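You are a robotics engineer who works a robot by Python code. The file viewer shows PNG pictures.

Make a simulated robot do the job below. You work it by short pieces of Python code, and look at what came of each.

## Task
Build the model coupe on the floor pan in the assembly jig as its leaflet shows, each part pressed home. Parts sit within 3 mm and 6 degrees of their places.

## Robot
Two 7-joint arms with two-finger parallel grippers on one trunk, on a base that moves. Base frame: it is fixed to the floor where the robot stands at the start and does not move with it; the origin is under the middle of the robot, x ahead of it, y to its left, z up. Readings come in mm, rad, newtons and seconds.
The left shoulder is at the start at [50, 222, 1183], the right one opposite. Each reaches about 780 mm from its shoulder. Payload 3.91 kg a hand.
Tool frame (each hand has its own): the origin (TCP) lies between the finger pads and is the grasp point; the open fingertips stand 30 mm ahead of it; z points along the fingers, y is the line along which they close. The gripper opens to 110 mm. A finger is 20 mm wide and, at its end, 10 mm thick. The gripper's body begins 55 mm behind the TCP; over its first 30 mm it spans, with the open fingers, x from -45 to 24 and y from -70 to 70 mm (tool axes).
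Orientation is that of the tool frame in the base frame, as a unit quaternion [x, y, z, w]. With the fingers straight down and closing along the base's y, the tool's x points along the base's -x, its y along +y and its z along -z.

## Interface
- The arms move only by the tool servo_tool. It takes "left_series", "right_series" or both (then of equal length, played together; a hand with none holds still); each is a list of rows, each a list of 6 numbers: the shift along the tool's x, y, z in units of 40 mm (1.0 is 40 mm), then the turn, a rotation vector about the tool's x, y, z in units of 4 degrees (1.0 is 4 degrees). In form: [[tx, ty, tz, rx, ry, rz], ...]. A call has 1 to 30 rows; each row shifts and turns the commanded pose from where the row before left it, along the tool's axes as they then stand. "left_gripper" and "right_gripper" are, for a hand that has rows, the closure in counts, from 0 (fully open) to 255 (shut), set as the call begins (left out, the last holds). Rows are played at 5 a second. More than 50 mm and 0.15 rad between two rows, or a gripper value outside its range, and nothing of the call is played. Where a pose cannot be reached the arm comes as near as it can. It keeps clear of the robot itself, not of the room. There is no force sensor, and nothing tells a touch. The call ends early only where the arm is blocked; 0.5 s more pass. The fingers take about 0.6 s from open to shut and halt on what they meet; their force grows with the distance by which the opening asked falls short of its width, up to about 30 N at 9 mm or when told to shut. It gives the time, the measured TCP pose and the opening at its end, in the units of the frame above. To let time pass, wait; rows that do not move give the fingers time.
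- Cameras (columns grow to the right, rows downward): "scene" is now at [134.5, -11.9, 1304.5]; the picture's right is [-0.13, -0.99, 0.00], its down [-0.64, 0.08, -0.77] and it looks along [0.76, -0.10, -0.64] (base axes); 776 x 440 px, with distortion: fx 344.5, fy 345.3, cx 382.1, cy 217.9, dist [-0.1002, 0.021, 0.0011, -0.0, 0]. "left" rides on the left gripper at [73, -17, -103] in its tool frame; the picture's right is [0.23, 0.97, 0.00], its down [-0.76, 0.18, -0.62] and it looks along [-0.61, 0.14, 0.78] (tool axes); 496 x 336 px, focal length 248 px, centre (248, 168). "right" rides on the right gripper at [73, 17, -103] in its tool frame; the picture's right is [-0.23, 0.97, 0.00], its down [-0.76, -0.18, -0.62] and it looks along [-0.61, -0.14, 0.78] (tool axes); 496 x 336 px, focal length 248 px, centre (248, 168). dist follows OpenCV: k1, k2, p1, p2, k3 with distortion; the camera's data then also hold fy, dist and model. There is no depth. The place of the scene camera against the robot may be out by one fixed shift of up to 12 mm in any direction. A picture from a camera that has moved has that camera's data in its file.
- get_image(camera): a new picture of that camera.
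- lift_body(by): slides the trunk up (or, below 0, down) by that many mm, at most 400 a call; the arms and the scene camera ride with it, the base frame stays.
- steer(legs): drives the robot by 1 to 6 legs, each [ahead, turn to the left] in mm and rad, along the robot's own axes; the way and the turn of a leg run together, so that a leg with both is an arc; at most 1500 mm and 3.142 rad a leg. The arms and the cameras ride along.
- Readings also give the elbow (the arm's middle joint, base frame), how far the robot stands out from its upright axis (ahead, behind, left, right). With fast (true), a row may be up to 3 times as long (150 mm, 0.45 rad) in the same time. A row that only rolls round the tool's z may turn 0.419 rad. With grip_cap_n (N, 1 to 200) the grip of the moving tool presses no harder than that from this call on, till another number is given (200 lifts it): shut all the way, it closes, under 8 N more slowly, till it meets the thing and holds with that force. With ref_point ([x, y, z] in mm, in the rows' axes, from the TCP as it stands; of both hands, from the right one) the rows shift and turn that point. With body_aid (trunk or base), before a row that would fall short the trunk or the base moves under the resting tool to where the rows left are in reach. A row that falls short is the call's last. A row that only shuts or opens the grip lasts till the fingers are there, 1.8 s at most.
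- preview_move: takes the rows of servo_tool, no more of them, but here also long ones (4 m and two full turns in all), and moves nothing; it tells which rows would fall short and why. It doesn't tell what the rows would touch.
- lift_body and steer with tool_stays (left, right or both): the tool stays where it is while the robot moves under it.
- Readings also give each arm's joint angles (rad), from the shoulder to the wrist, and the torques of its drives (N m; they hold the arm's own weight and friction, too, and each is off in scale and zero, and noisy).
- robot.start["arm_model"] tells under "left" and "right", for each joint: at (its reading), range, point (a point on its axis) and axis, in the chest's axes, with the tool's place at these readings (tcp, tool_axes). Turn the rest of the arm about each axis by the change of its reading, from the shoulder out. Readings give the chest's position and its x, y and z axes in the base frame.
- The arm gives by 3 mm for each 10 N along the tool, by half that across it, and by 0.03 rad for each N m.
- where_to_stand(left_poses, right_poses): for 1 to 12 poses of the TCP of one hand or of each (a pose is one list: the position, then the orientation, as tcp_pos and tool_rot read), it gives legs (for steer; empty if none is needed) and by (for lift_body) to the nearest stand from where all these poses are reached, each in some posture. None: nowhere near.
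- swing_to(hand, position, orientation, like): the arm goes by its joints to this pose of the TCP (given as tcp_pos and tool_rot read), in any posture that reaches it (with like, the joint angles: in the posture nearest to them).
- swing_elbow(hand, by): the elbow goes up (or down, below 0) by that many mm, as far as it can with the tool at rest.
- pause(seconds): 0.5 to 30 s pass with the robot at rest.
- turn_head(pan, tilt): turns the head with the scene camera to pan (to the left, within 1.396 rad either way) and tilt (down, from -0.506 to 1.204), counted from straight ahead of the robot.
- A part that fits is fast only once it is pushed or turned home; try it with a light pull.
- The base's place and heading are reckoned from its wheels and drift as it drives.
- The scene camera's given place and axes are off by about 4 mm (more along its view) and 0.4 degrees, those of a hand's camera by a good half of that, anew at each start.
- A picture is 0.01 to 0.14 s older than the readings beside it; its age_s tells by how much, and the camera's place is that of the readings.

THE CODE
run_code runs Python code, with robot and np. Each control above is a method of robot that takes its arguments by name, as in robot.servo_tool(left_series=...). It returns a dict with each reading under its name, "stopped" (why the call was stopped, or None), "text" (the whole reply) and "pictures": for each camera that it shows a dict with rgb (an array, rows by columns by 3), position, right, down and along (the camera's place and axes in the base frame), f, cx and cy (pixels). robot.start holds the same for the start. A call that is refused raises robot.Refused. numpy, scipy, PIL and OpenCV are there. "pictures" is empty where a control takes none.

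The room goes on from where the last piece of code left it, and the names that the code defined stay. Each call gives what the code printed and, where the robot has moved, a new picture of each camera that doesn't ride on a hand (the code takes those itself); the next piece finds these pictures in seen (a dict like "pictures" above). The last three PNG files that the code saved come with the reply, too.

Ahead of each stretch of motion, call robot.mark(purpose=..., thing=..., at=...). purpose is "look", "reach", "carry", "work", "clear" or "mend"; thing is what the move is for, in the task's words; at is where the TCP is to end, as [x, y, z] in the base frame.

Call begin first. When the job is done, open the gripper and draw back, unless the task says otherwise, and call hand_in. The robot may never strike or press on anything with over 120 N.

Request:
begin()

```text
The code runs in /workdir/runs/start0.
clock: 0.0
left_tcp_pos: [400.2, 59.8, 1184.0]
left_tool_rot: [-0.001, 1.0, 0.0, 0.0]
left_finger_gap: 110.0
left_joint angles: [1.941, 0.405, -1.403, 1.635, 1.944, -1.847, 1.314]
left_joint torques: [13.78, 0.9, 4.52, -2.18, 0.0, 0.03, 0.16]
left_elbow: [310.6, 323.6, 1288.1]
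right_tcp_pos: [345.4, -281.4, 999.8]
right_tool_rot: [0.0, 1.0, 0.0, 0.001]
right_finger_gap: 109.9
right_joint angles: [-0.595, 2.15, 0.431, 2.201, 1.838, -1.11, 0.859]
right_joint torques: [10.14, 7.5, 3.42, -1.92, 0.0, 0.0, -0.01]
right_elbow: [160.6, -470.1, 1316.9]
trunk travel left (down, up): [-425.0, 57.0]
robot x, y, heading: [4.5, 0.3, -0.002]
stands out: [444.0, 293.0, 384.0, 541.0]
chest position: [0.8, -0.2, 1183.1]
chest axes: [[1.0, 0.0, 0.0], [0.0, 1.0, 0.0], [0.0, 0.0, 1.0]]
head pan, tilt: [-0.126, 0.695]
at 0 s; pictures: scene
```

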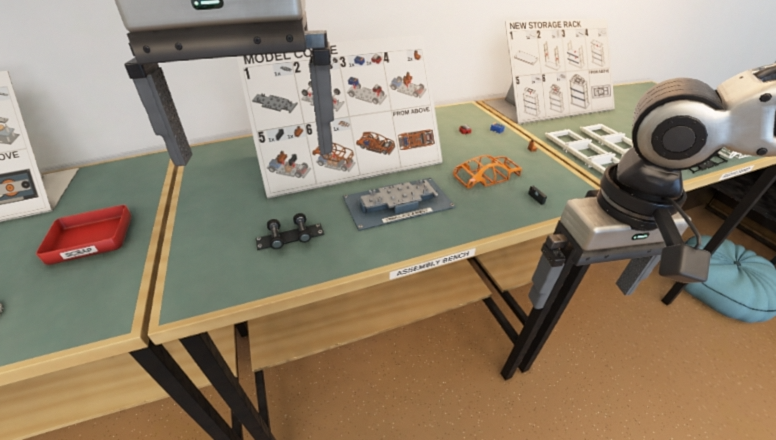

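```python
from PIL import Image
import cv2, json
print({k:(v if k!='pictures' else None) for k,v in robot.start.items() if k!='text'})
def save(p,name,scale=1,crop=None):
    im=p['rgb'] if isinstance(p,dict) else p
    if crop is not None: im=im[crop[1]:crop[3],crop[0]:crop[2]]
    if scale!=1: im=cv2.resize(im,None,fx=scale,fy=scale,interpolation=cv2.INTER_CUBIC)
    Image.fromarray(np.ascontiguousarray(im)).save(name)
r=robot.get_image(camera='scene'); S0=r['pictures']['scene']
print({k:v for k,v in S0.items() if k!='rgb'})
save(S0,'s0.png',4,(230,30,570,270))
L0=robot.get_image(camera='left')['pictures']['left']; R0=robot.get_image(camera='right')['pictures']['right']
save(L0,'l0.png',2); save(R0,'r0.png',2)
```

```text
{'stopped': None, 'clock': 0.0, 'left_tcp_pos': [400.2, 59.8, 1184.0], 'left_tool_rot': [-0.001, 1.0, 0.0, 0.0], 'left_finger_gap': 110.0, 'left_joint angles': [1.941, 0.405, -1.403, 1.635, 1.944, -1.847, 1.314], 'left_joint torques': [13.78, 0.9, 4.52, -2.18, 0.0, 0.03, 0.16], 'left_elbow': [310.6, 323.6, 1288.1], 'right_tcp_pos': [345.4, -281.4, 999.8], 'right_tool_rot': [0.0, 1.0, 0.0, 0.001], 'right_finger_gap': 109.9, 'right_joint angles': [-0.595, 2.15, 0.431, 2.201, 1.838, -1.11, 0.859], 'right_joint torques': [10.14, 7.5, 3.42, -1.92, 0.0, 0.0, -0.01], 'right_elbow': [160.6, -470.1, 1316.9], 'trunk travel left (down, up)': [-425.0, 57.0], 'robot x, y, heading': [4.5, 0.3, -0.002], 'stands out': [444.0, 293.0, 384.0, 541.0], 'chest position': [0.8, -0.2, 1183.1], 'chest axes': [[1.0, 0.0, 0.0], [0.0, 1.0, 0.0], [0.0, 0.0, 1.0]], 'head pan, tilt': [-0.126, 0.695], 'pictures': None, 'arm_model': {'left': {'at': [1.94116, 0.40492, -1.40359, 1.6359, 1.94482, -1.84708, 1.31388], 'range': [[-1.15192, 2.96706], [-0.40143, 2.56563], [-2.56563, 2.56563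], [0.03491, 2.51327], [-2.86234, 2.86234], [-2.00713, 2.00713], [-3.00197, 3.00197]], 'point': [[50.0, 157.8, 0.0], [50.0, 222.2, 0.0], [126.5, 257.4, 29.7], [311.0, 321.4, 104.9], [351.1, 242.3, 137.1], [399.2, 60.2, 190.7], [399.2, 60.2, 135.7]], 'axis': [[0.0, -1.0, 0.0], [-0.3619, 0.0, 0.9322], [-0.8568, -0.394, -0.3326], [0.418, -0.153, -0.8955], [-0.2455, 0.93, -0.2734], [-0.9669, -0.2552, 0.0003], [0.0001, 0.0007, 1.0]], 'slides': [False, False, False, False, False, False, False], 'tcp': [399.2, 60.1, 0.7], 'tool_axes': [[-1.0, -0.0012, 0.0001], [-0.0012, 1.0, -0.0007], [-0.0001, -0.0007, -1.0]]}, 'right': {'at': [-0.59568, 2.15042, 0.4311, 2.20016, 1.83836, -1.10951, 0.85818], 'range': [[-1.15192, 2.96706], [-0.40143, 2.56563], [-2.56563, 2.56563], [0.03491, 2.51327], [-2.86234, 2.86234], [-2.00713, 2.00713], [-3.00197, 3.00197]], 'point': [[50.0, -157.8, 0.0], [50.0, -222.2, 0.0], [77.4, -296.9, 40.5], [160.4, -466.7, 130.5], [230.5, -415.0, 94.2], [345.2, -282.4, 7.1], [345.2, -282.3, -47.9]], 'axis': [[0.0, -1.0, 0.0], [-0.8278, 0.0, 0.5611], [0.3073, -0.8367, 0.4534], [0.0805, 0.4976, 0.8637], [0.5856, 0.6775, -0.445], [0.7566, -0.6539, 0.0], [0.0001, 0.0001, -1.0]], 'slides': [False, False, False, False, False, False, False], 'tcp': [345.2, -282.3, -182.9], 'tool_axes': [[-1.0, 0.0, -0.0001], [0.0, 1.0, 0.0001], [0.0001, 0.0001, -1.0]]}}}
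{'position': array([ 134.5,  -11.9, 1304.5]), 'right': array([-0.1257, -0.9921,  0.    ]), 'down': array([-0.6357,  0.0805, -0.7678]), 'along': array([ 0.7617, -0.0965, -0.6407]), 'f': 344.5, 'cx': 382.1, 'cy': 217.9, 'fy': 345.3, 'dist': array([-0.1002,  0.021 ,  0.0011, -0.    ,  0.    ]), 'model': 'radial', 'age_s': 0.048}
at 0 s; pictures: s0.png, l0.png, r0.png
```

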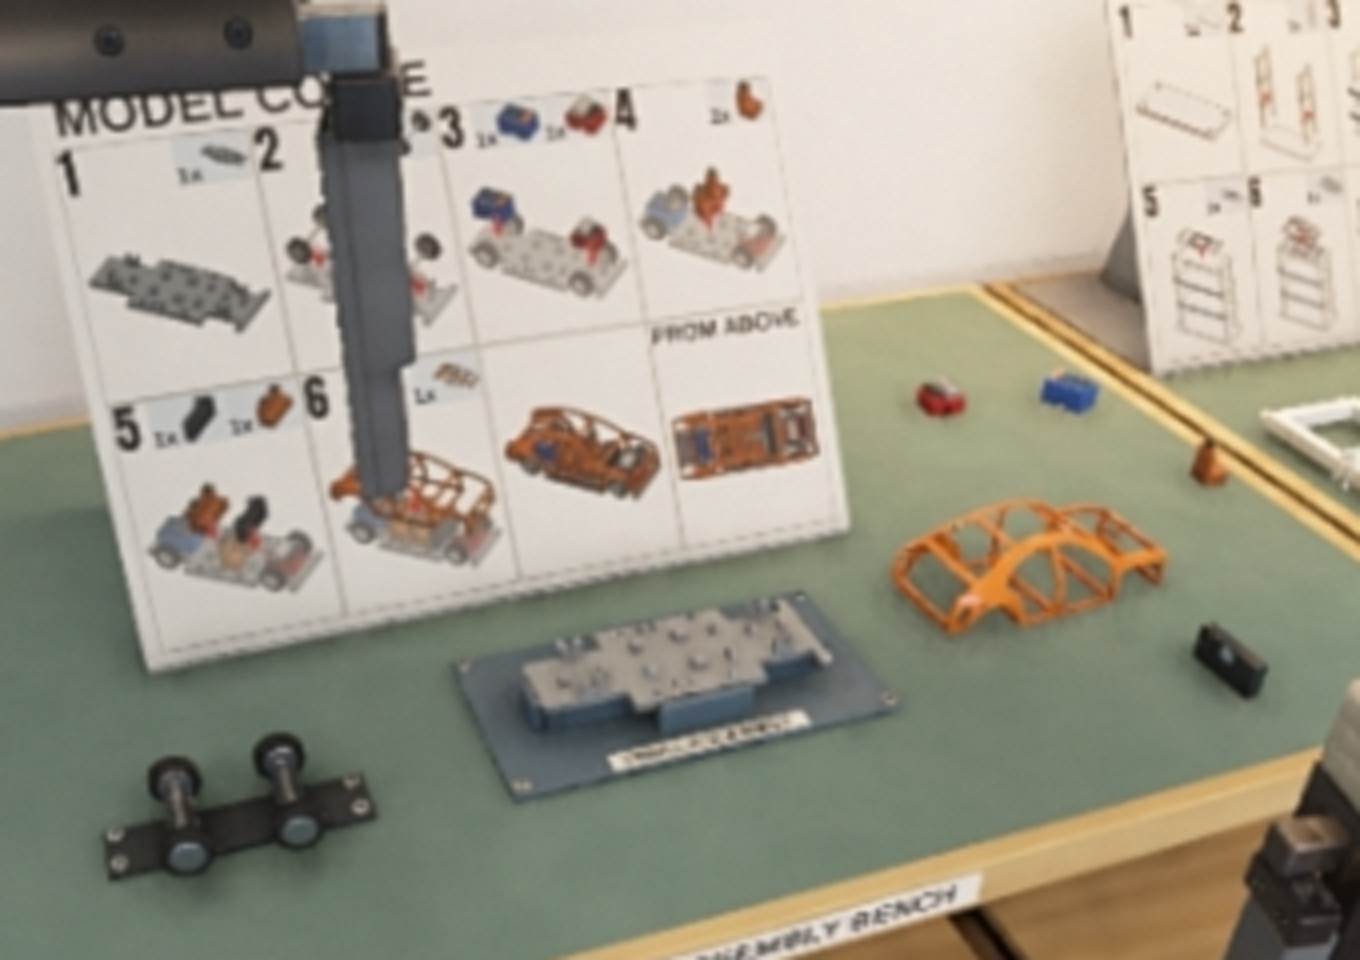

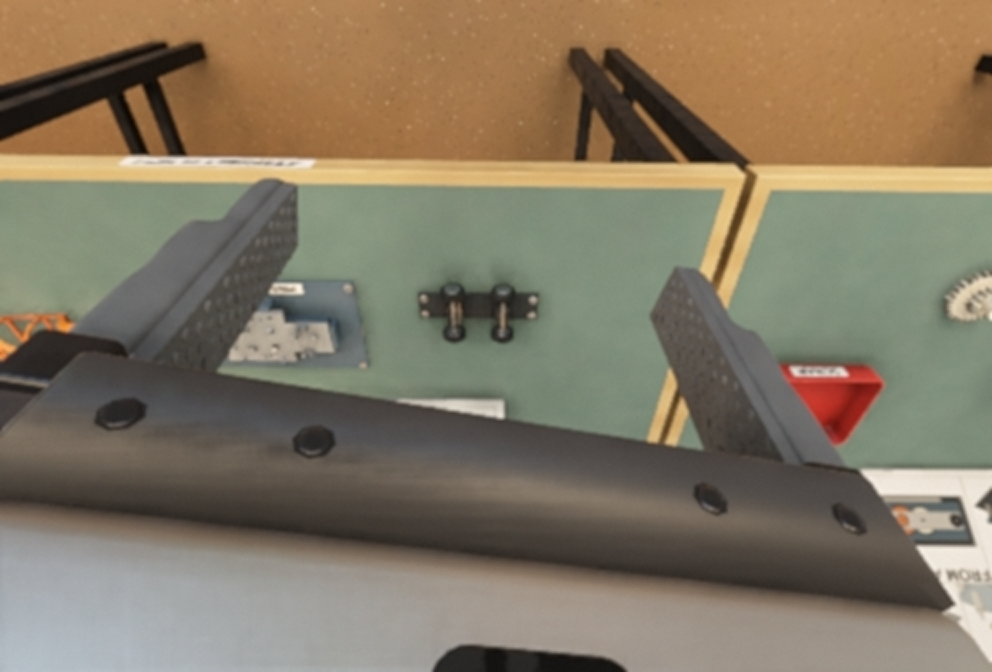

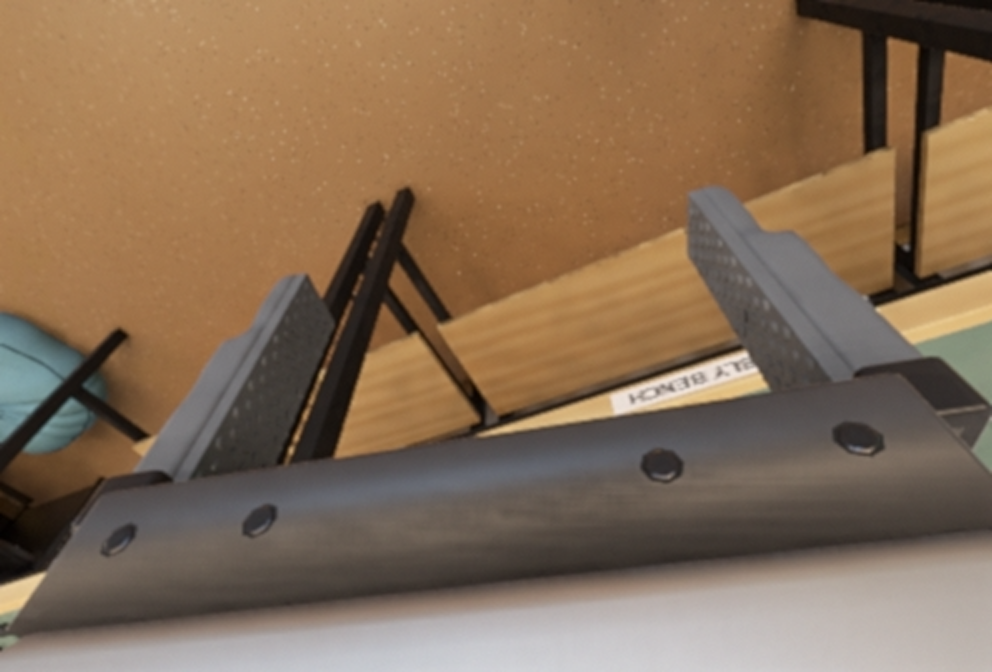

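```python
from scipy.spatial.transform import Rotation as Rot
def ray(p,u,v):
    if 'dist' in p and p.get('dist') is not None:
        K=np.array([[p['f'],0,p['cx']],[0,p.get('fy',p['f']),p['cy']],[0,0,1.]])
        xy=cv2.undistortPointsIter(np.array([[[u,v]]],float),K,np.array(p['dist'],float),None,None,(3,50,1e-9))[0,0]
    else: xy=np.array([(u-p['cx'])/p['f'],(v-p['cy'])/p['f']])
    d=xy[0]*np.array(p['right'])+xy[1]*np.array(p['down'])+np.array(p['along'])
    return np.array(p['position'],float),d/np.linalg.norm(d)
def onz(p,u,v,z):
    o,d=ray(p,u,v); return o+d*(z-o[2])/d[2]
def proj(p,X):
    X=np.atleast_2d(np.array(X,float))-np.array(p['position'])
    c=np.stack([X@p['right'],X@p['down'],X@p['along']],1)
    x=c[:,0]/c[:,2]; y=c[:,1]/c[:,2]
    if p.get('dist') is not None:
        k1,k2,p1,p2,k3=p['dist']; r2=x*x+y*y; k=1+k1*r2+k2*r2*r2+k3*r2**3
        x,y=x*k+2*p1*x*y+p2*(r2+2*x*x), y*k+p1*(r2+2*y*y)+2*p2*x*y
    return np.stack([p['f']*x+p['cx'],p.get('fy',p['f'])*y+p['cy']],1)
def tri(obs):
    A=np.zeros((3,3));b=np.zeros(3);rs=[ray(*o) for o in obs]
    for o,d in rs:
        M=np.eye(3)-np.outer(d,d);A+=M;b+=M@o
    X=np.linalg.solve(A,b)
    return X,[round(float(np.linalg.norm(np.cross(X-o,d))),2) for o,d in rs]
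np.set_printoptions(precision=2,suppress=True,linewidth=150)
print({k:v for k,v in L0.items() if k!='rgb'})
sc=lambda x,y:(S0,230+(x+.5)/4-.5,30+(y+.5)/4-.5)
lc=lambda x,y:(L0,(x+.5)/2-.5,(y+.5)/2-.5)
for a,b in [((521,786),(348,288)),((463,666),(364,364)),((117,862),(534,298)),((362,805),(423,298)),((352,783),(424,314)),((150,672),(504,417))]:
    print(tri([sc(*a),lc(*b)]))
print(tri([(S0,152,343),lc(745,170)]))
save(S0,'s0.png',2)
```

```text
{'position': array([ 325.1,   45. , 1286.9]), 'right': array([-0.23,  0.97, -0.  ]), 'down': array([0.76, 0.18, 0.62]), 'along': array([ 0.61,  0.14, -0.78]), 'f': 248.2, 'cx': 248.0, 'cy': 168.0, 'age_s': 0.045}
(array([604.36, -31.71, 894.81]), [0.92, 0.92])
(array([692.06,  -9.81, 900.17]), [1.03, 1.03])
(array([572.28, 141.52, 898.94]), [2.41, 2.41])
(array([597.09,  38.82, 897.89]), [1.42, 1.42])
(array([617.81,  43.2 , 893.96]), [2.39, 2.39])
(array([823.52, 175.95, 818.66]), [3.29, 3.29])
(array([429.05, 295.68, 851.16]), [0.65, 0.65])
at 0 s; pictures: s0.png
```

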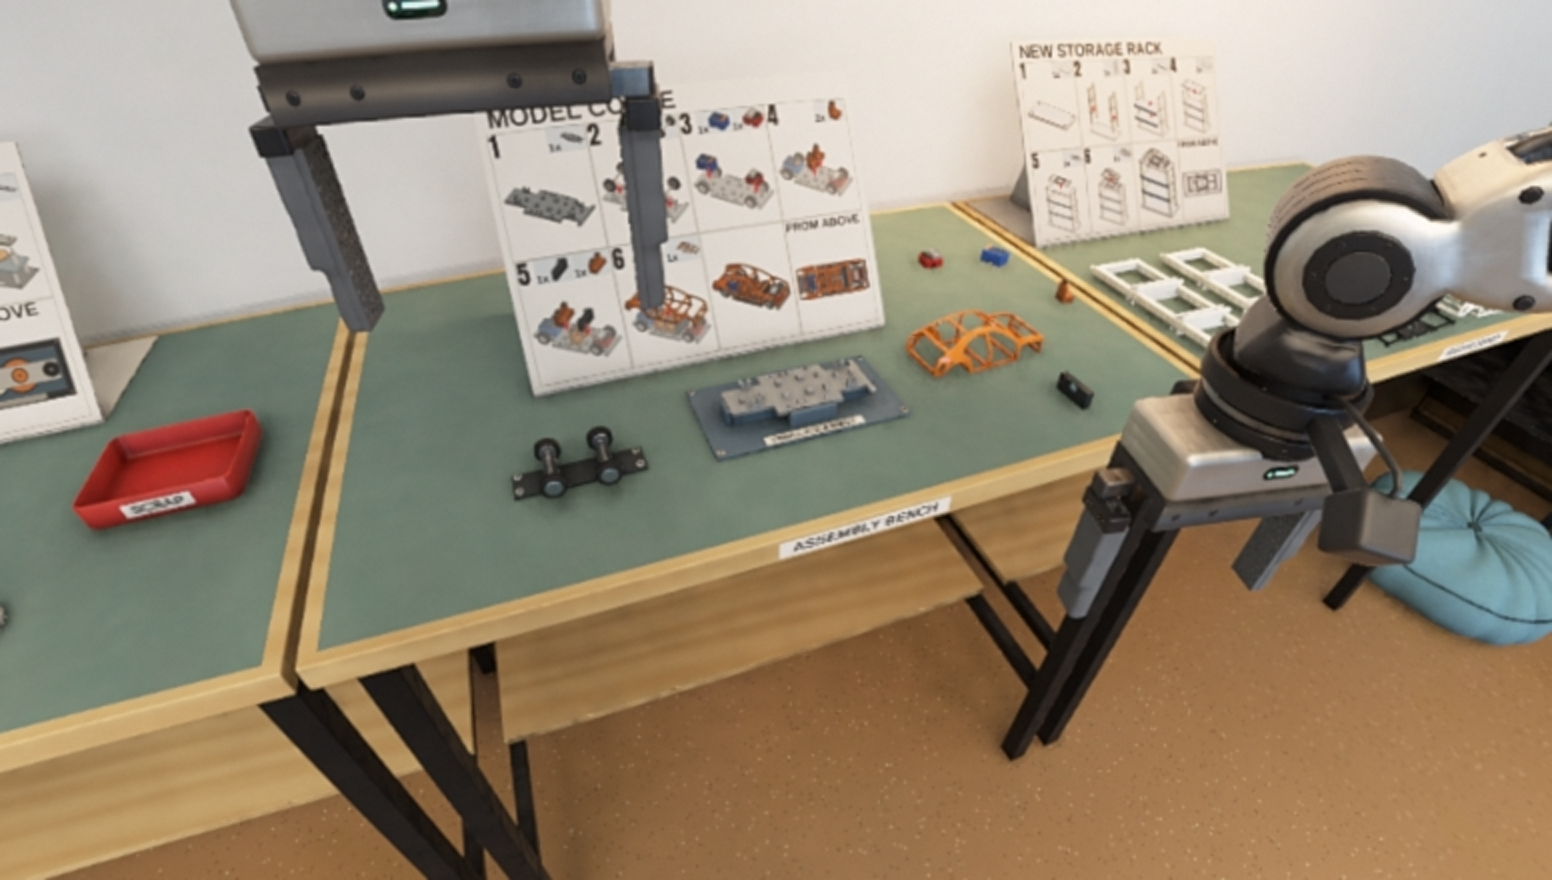

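```python
s2=lambda x,y:(S0,(x+.5)/2-.5,(y+.5)/2-.5)
for z in (850,890):
  print(z)
  for n,q in dict(frontL=(300,668),frontM=(780,540),frontR=(1120,445),backL=(352,305),backR=(948,203),jigFL=(718,460),jigFR=(910,412),jigBR=(862,356),jigBL=(685,391),ax1=(551,473),ax2=(605,460),red=(930,263),blue=(994,260),seat=(1065,298),dash=(1076,396),body=(975,350),leafL=(535,396),leafR=(884,327)).items():
    print(' ',n,onz(*s2(*q),z))
  for n,q in dict(e1=(0,155),e2=(745,166)).items(): print(n,onz(*lc(*q),z))
```

```text
850
  frontL [446.43 306.64 850.  ]
  frontM [533.15 -75.89 850.  ]
  frontR [ 614.65 -445.85  850.  ]
  backL [1033.77  459.23  850.  ]
  backR [1278.67 -487.31  850.  ]
  jigFL [644.42 -29.93 850.  ]
  jigFR [ 695.72 -241.22  850.  ]
  jigBR [ 809.23 -215.21  850.  ]
  jigBL [764.44  -1.74 850.  ]
  ax1 [645.8  133.79 850.  ]
  ax2 [658.46  81.76 850.  ]
  red [1045.43 -377.2   850.  ]
  blue [1046.28 -479.62  850.  ]
  seat [ 921.22 -534.86  850.  ]
  dash [ 701.32 -439.16  850.  ]
  body [ 806.18 -357.15  850.  ]
  leafL [777.16 166.28 850.  ]
  leafR [ 871.85 -259.23  850.  ]
e1 [ 566.91 -343.71  850.  ]
e2 [426.19 293.72 850.  ]
890
  frontL [418.98 278.61 890.  ]
  frontM [498.06 -70.26 890.  ]
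  frontR [ 572.39 -407.66  890.  ]
  backL [954.63 417.77 890.  ]
  backR [1177.98 -445.47  890.  ]
  jigFL [599.55 -28.34 890.  ]
  jigFR [ 646.33 -221.03  890.  ]
  jigBR [ 749.85 -197.32  890.  ]
  jigBL [709.    -2.64 890.  ]
  ax1 [600.8  120.97 890.  ]
  ax2 [612.34  73.52 890.  ]
  red [ 965.26 -345.05  890.  ]
  blue [ 966.03 -438.45  890.  ]
  seat [ 851.98 -488.83  890.  ]
  dash [ 651.44 -401.55  890.  ]
  body [ 747.06 -326.77  890.  ]
  leafL [720.6 150.6 890. ]
  leafR [ 806.96 -237.47  890.  ]
e1 [ 544.77 -308.12  890.  ]
e2 [416.94 270.95 890.  ]
at 0 s; pictures: none, as the robot has not moved
```

```python
robot.mark(purpose="look",thing="room for the base at the assembly bench",at=[345,-281,1000])
r=robot.turn_head(pan=-0.126,tilt=1.204)
print(r['text'])
S1=robot.get_image(camera='scene')['pictures']['scene']
save(S1,'s1.png',2)
```

```text
clock: 1.3
left_tcp_pos: [400.2, 59.8, 1184.0]
left_tool_rot: [-0.001, 1.0, 0.0, 0.0]
left_finger_gap: 110.0
left_joint angles: [1.941, 0.405, -1.403, 1.635, 1.944, -1.847, 1.314]
left_joint torques: [14.22, 0.9, 4.46, -2.38, -0.01, 0.06, 0.1]
left_elbow: [310.6, 323.6, 1288.1]
right_tcp_pos: [345.4, -281.4, 999.8]
right_tool_rot: [0.0, 1.0, 0.0, 0.001]
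right_finger_gap: 109.9
right_joint angles: [-0.595, 2.15, 0.431, 2.201, 1.838, -1.11, 0.859]
right_joint torques: [10.23, 7.47, 3.4, -1.94, 0.0, 0.0, 0.0]
right_elbow: [160.6, -470.1, 1316.9]
trunk travel left (down, up): [-425.0, 57.0]
robot x, y, heading: [4.5, 0.3, -0.002]
stands out: [444.0, 293.0, 384.0, 541.0]
chest position: [0.8, -0.2, 1183.1]
chest axes: [[1.0, 0.0, 0.0], [0.0, 1.0, 0.0], [0.0, 0.0, 1.0]]
head pan, tilt: [-0.126, 1.199]
at 1 s; pictures: scene, s1.png
```

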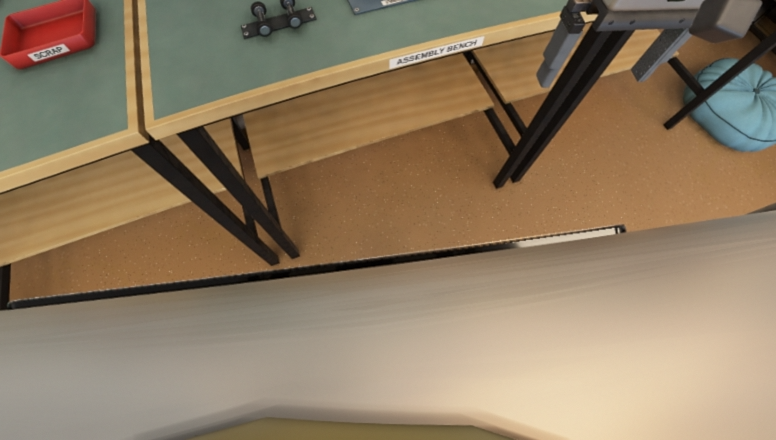

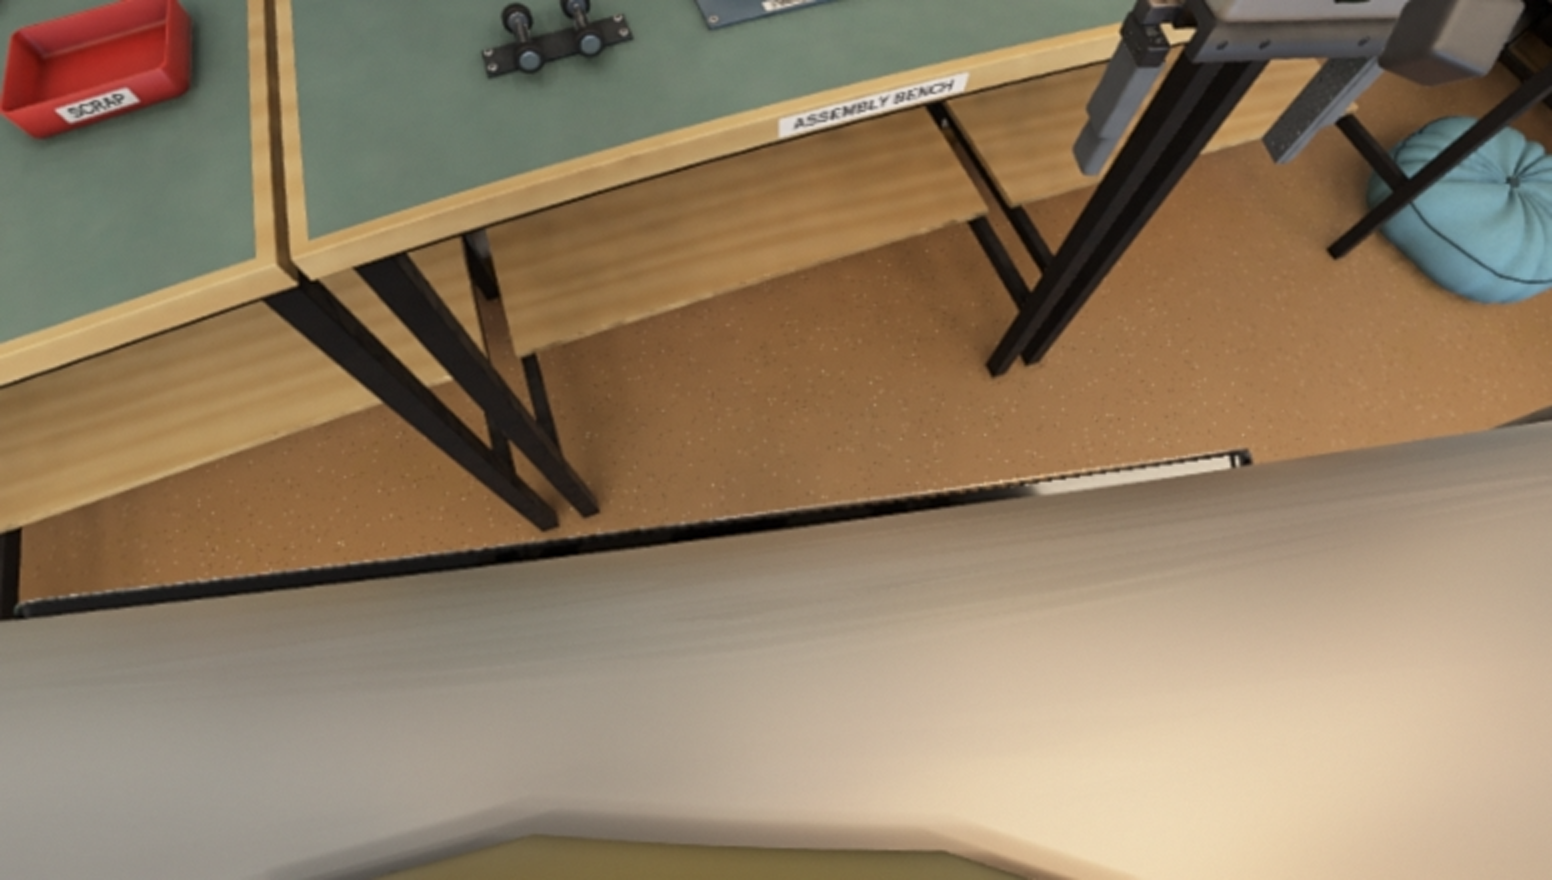

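```python
print({k:v for k,v in S1.items() if k!='rgb'})
t2=lambda x,y:(S1,(x+.5)/2-.5,(y+.5)/2-.5)
fl=onz(*t2(590,517),0); fr=onz(*t2(997,377),0); fr2=onz(*t2(1033,365),0); fl2=onz(*t2(550,529),0); fr3=onz(*t2(1336,258),0)
print(fl2,fl,fr,fr2,fr3)
d=fr3-fl2; print(np.arctan2(d[0],-d[1])); d=fr-fl; print(np.arctan2(d[0],-d[1]))
print(onz(*s2(1015,758),0))
th=0.22
U=np.array([np.cos(th),np.sin(th),0]);V=np.array([-np.sin(th),np.cos(th),0])
for p in (fl,fr,fr2): print(p@U,p@V)
for z in (850,870,890):
    for q in ((305,255),(780,118)): 
        p=onz(*t2(*q),z); print(z,p@U,p@V)
def quat_down(yaw): return (Rot.from_euler('z',yaw)*Rot.from_quat([0,1,0,0])).as_quat().tolist()
Rp=[[1005,-361,890]+quat_down(.22),[1006,-459,890]+quat_down(.22),[676,-420,890]+quat_down(.22),[700,-117,910]+quat_down(.22)]
Lp=[[630,100,900]+quat_down(.22),[700,-117,910]+quat_down(.22)]
print(robot.where_to_stand(left_poses=Lp,right_poses=Rp))
```

```text
{'position': array([ 100.3,   -7.6, 1264.4]), 'right': array([-0.13, -0.99,  0.  ]), 'down': array([-0.92,  0.12, -0.36]), 'along': array([ 0.36, -0.05, -0.93]), 'f': 344.5, 'cx': 382.1, 'cy': 217.9, 'fy': 345.3, 'dist': array([-0.1 ,  0.02,  0.  , -0.  ,  0.  ]), 'model': 'radial', 'age_s': 0.048}
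[454.75 356.98   0.  ] [468.94 279.88   0.  ] [ 659.85 -561.94    0.  ] [ 677.92 -645.63   -0.  ] [  871.87 -1477.83     0.  ]
0.22354201140225638
0.22301612067438184
[ 661.74 -567.84    0.  ]
518.7133830543876 170.80288793801392
521.3168940027866 -692.3930298542493
520.6808936753364 -778.0089192276077
850 506.98117171562785 195.3851185761143
850 503.84098758409954 -189.42892105806004
870 487.1569823969415 184.54098873122834
870 484.1683515536143 -181.70094474299555
890 467.3327930782551 173.69685888634228
890 464.4957155231291 -173.97296842793108
{'stopped': None, 'text': 'legs: [[0.0, -0.38], [403.9, 0.0], [0.0, 0.642]]\nby: 0.0', 'legs': [[0.0, -0.38], [403.9, 0.0], [0.0, 0.642]], 'by': 0.0, 'pictures': {}}
at 1 s; pictures: scene
```

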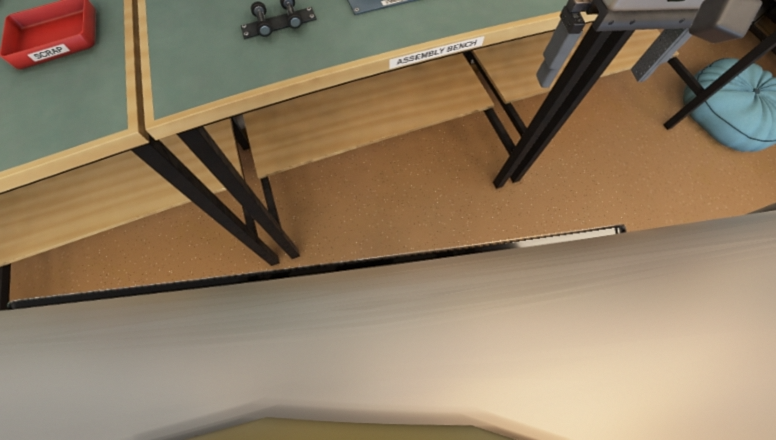

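```python
th=0.223
U=np.array([np.cos(th),np.sin(th),0]);V=np.array([-np.sin(th),np.cos(th),0]);Z=np.array([0,0,1.])
tg=285*U-300*V
d=tg[:2]-np.array([4.5,0.3]); b=np.arctan2(d[1],d[0])
print(tg,b)
robot.mark(purpose="reach",thing="assembly jig on the bench",at=(tg+395*U+60*V+1184*Z).tolist())
r=robot.steer(legs=[[0,float(b+0.002)],[float(np.linalg.norm(d)),0],[0,float(th-b)]])
print(r['text'])
r=robot.turn_head(pan=0.0,tilt=0.75)
```

```text
[ 344.29 -229.54    0.  ] -0.5947272108746937
clock: 7.8
left_tcp_pos: [713.5, -86.2, 1182.8]
left_tool_rot: [-0.116, 0.993, 0.0, 0.0]
left_finger_gap: 110.0
left_joint angles: [1.939, 0.407, -1.403, 1.639, 1.944, -1.847, 1.316]
left_joint torques: [14.12, 0.29, 4.39, -2.39, -0.01, 0.06, 0.14]
left_elbow: [566.2, 143.7, 1287.3]
right_tcp_pos: [739.6, -432.8, 999.9]
right_tool_rot: [-0.116, 0.993, 0.0, 0.001]
right_finger_gap: 109.9
right_joint angles: [-0.593, 2.15, 0.429, 2.203, 1.838, -1.11, 0.859]
right_joint torques: [10.67, 6.85, 3.39, -1.71, -0.04, 0.0, 0.02]
right_elbow: [603.9, -654.9, 1315.1]
trunk travel left (down, up): [-425.0, 57.0]
robot x, y, heading: [338.4, -235.5, 0.231]
stands out: [444.0, 293.0, 384.0, 541.0]
chest position: [338.2, -237.7, 1183.6]
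chest axes: [[0.9733, 0.2297, 0.0001], [-0.2297, 0.9733, 0.0002], [-0.0001, -0.0002, 1.0]]
head pan, tilt: [-0.126, 1.199]
at 9 s; pictures: scene
```

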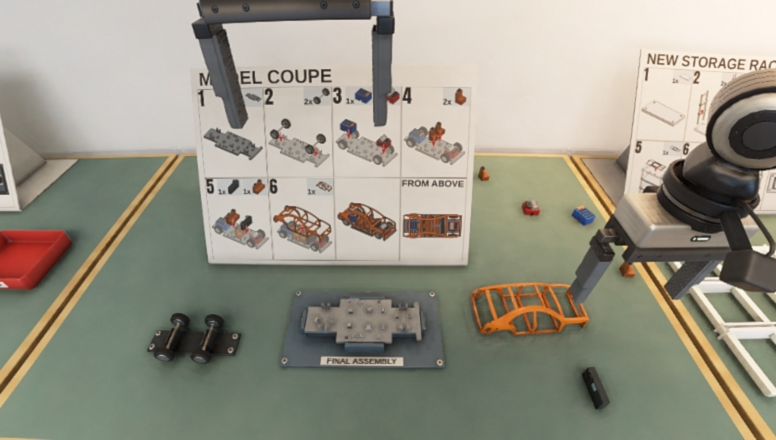

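```python
def grab(cam,n=4):
    ps=[robot.get_image(camera=cam)['pictures'][cam] for _ in range(n)]
    p=dict(ps[-1]); p['rgb']=np.clip(np.mean([q['rgb'].astype(float) for q in ps],0)+.5,0,255).astype(np.uint8)
    p['raw']=[q['rgb'] for q in ps]
    return p
S2=grab('scene',6)
print(np.abs(S2['raw'][0].astype(float)-S2['raw'][1]).mean())
print({k:v for k,v in S2.items() if k not in('rgb','raw')})
save(S2,'a.png',5,(190,60,490,270))
save(S2,'b.png',5,(270,270,600,420))
save(S2,'c.png',6,(460,150,660,300))
```

```text
0.7991408934707904
{'position': array([ 468.1, -206.6, 1299.5]), 'right': array([ 0.23, -0.97,  0.  ]), 'down': array([-0.66, -0.16, -0.73]), 'along': array([ 0.71,  0.17, -0.68]), 'f': 344.5, 'cx': 382.1, 'cy': 217.9, 'fy': 345.3, 'dist': array([-0.1 ,  0.02,  0.  , -0.  ,  0.  ]), 'model': 'radial', 'age_s': 0.05}
at 9 s; pictures: a.png, b.png, c.png
```

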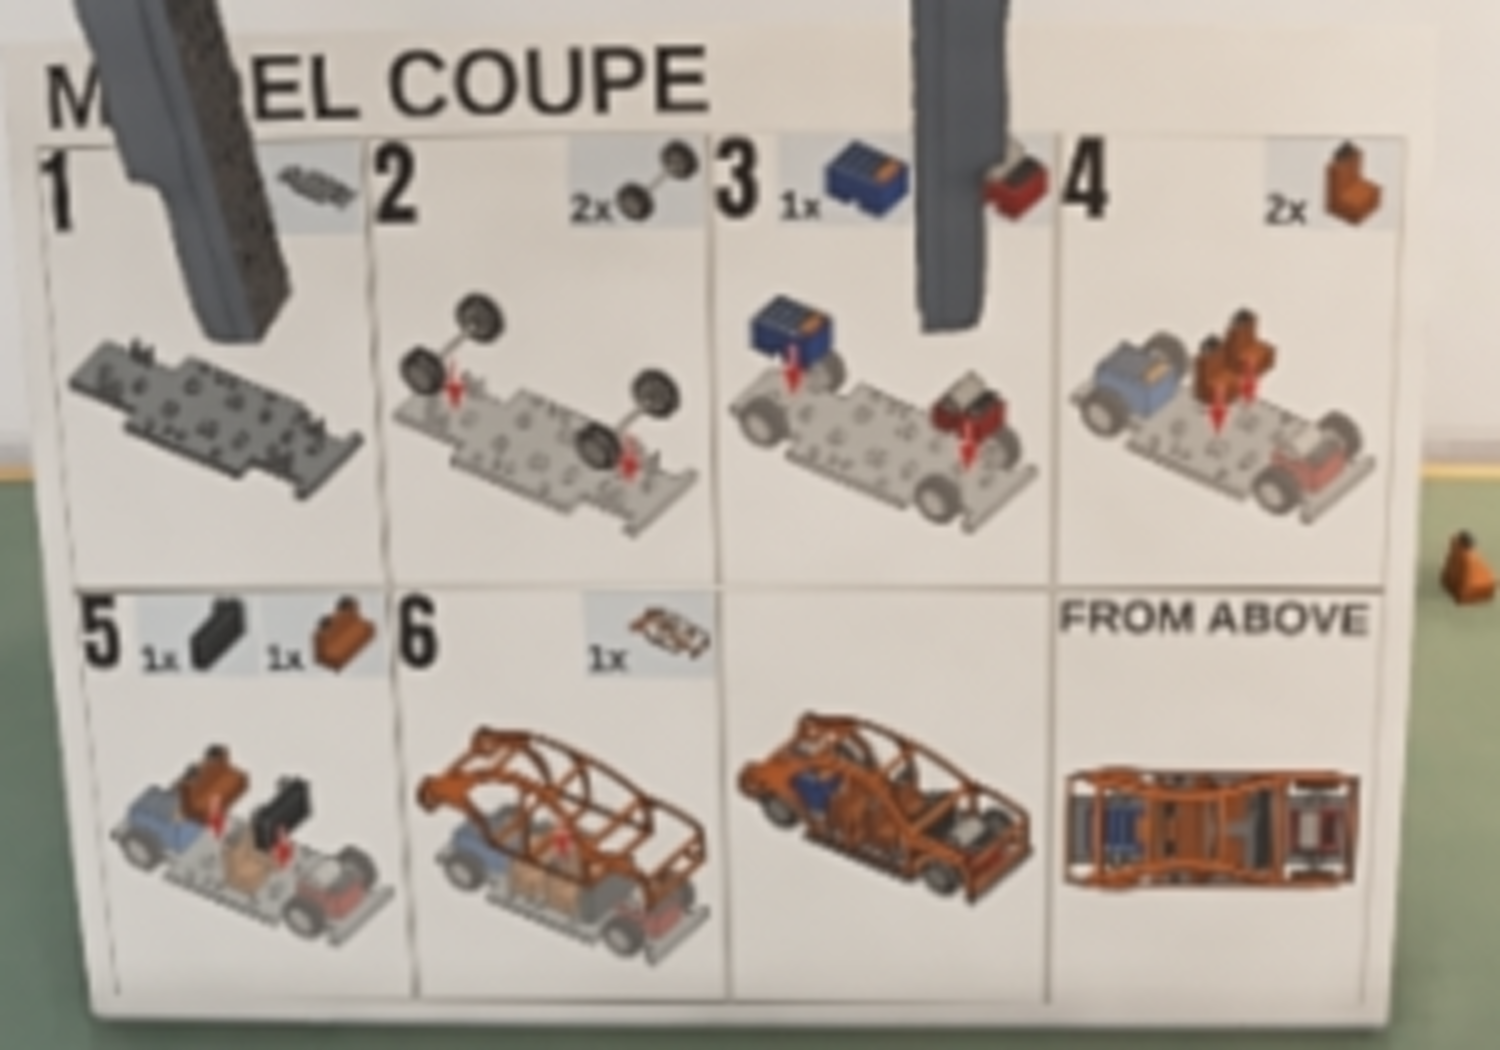

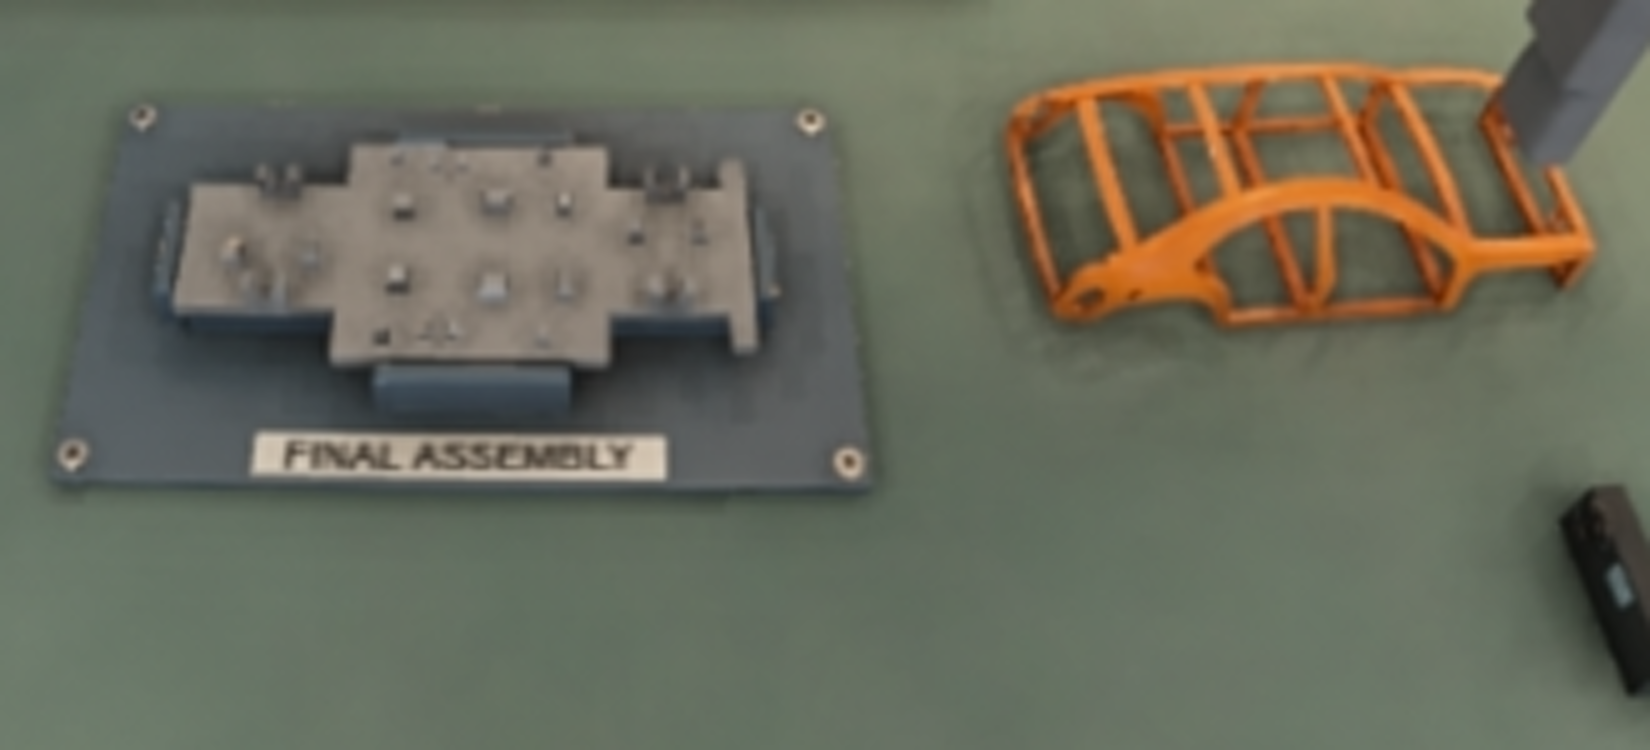

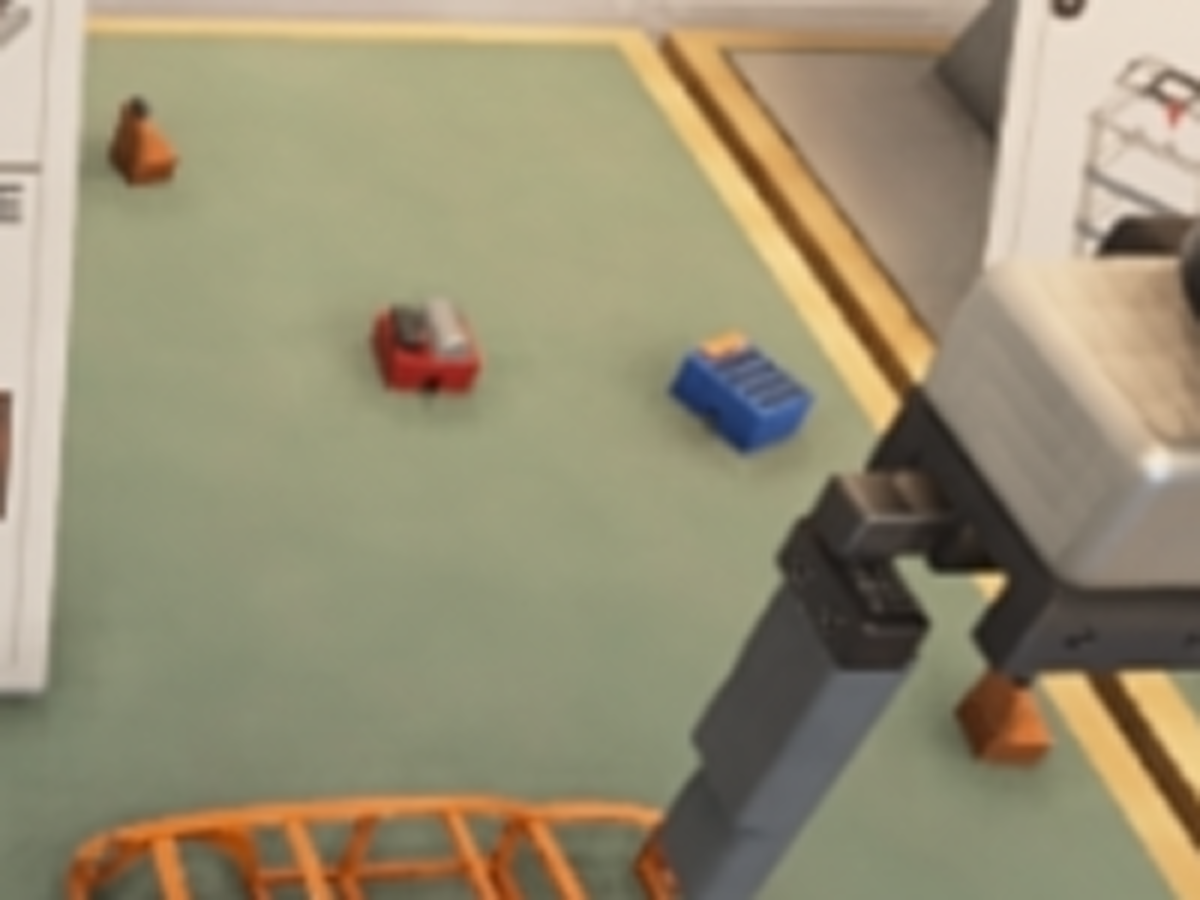

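```python
def rot180(p): return p['rgb'][::-1,::-1]
L2=grab('left');R2=grab('right')
save(rot180(L2),'a.png',3); save(rot180(R2),'b.png',3); save(S2,'c.png',2)
```

```text
at 9 s; pictures: a.png, b.png, c.png
```

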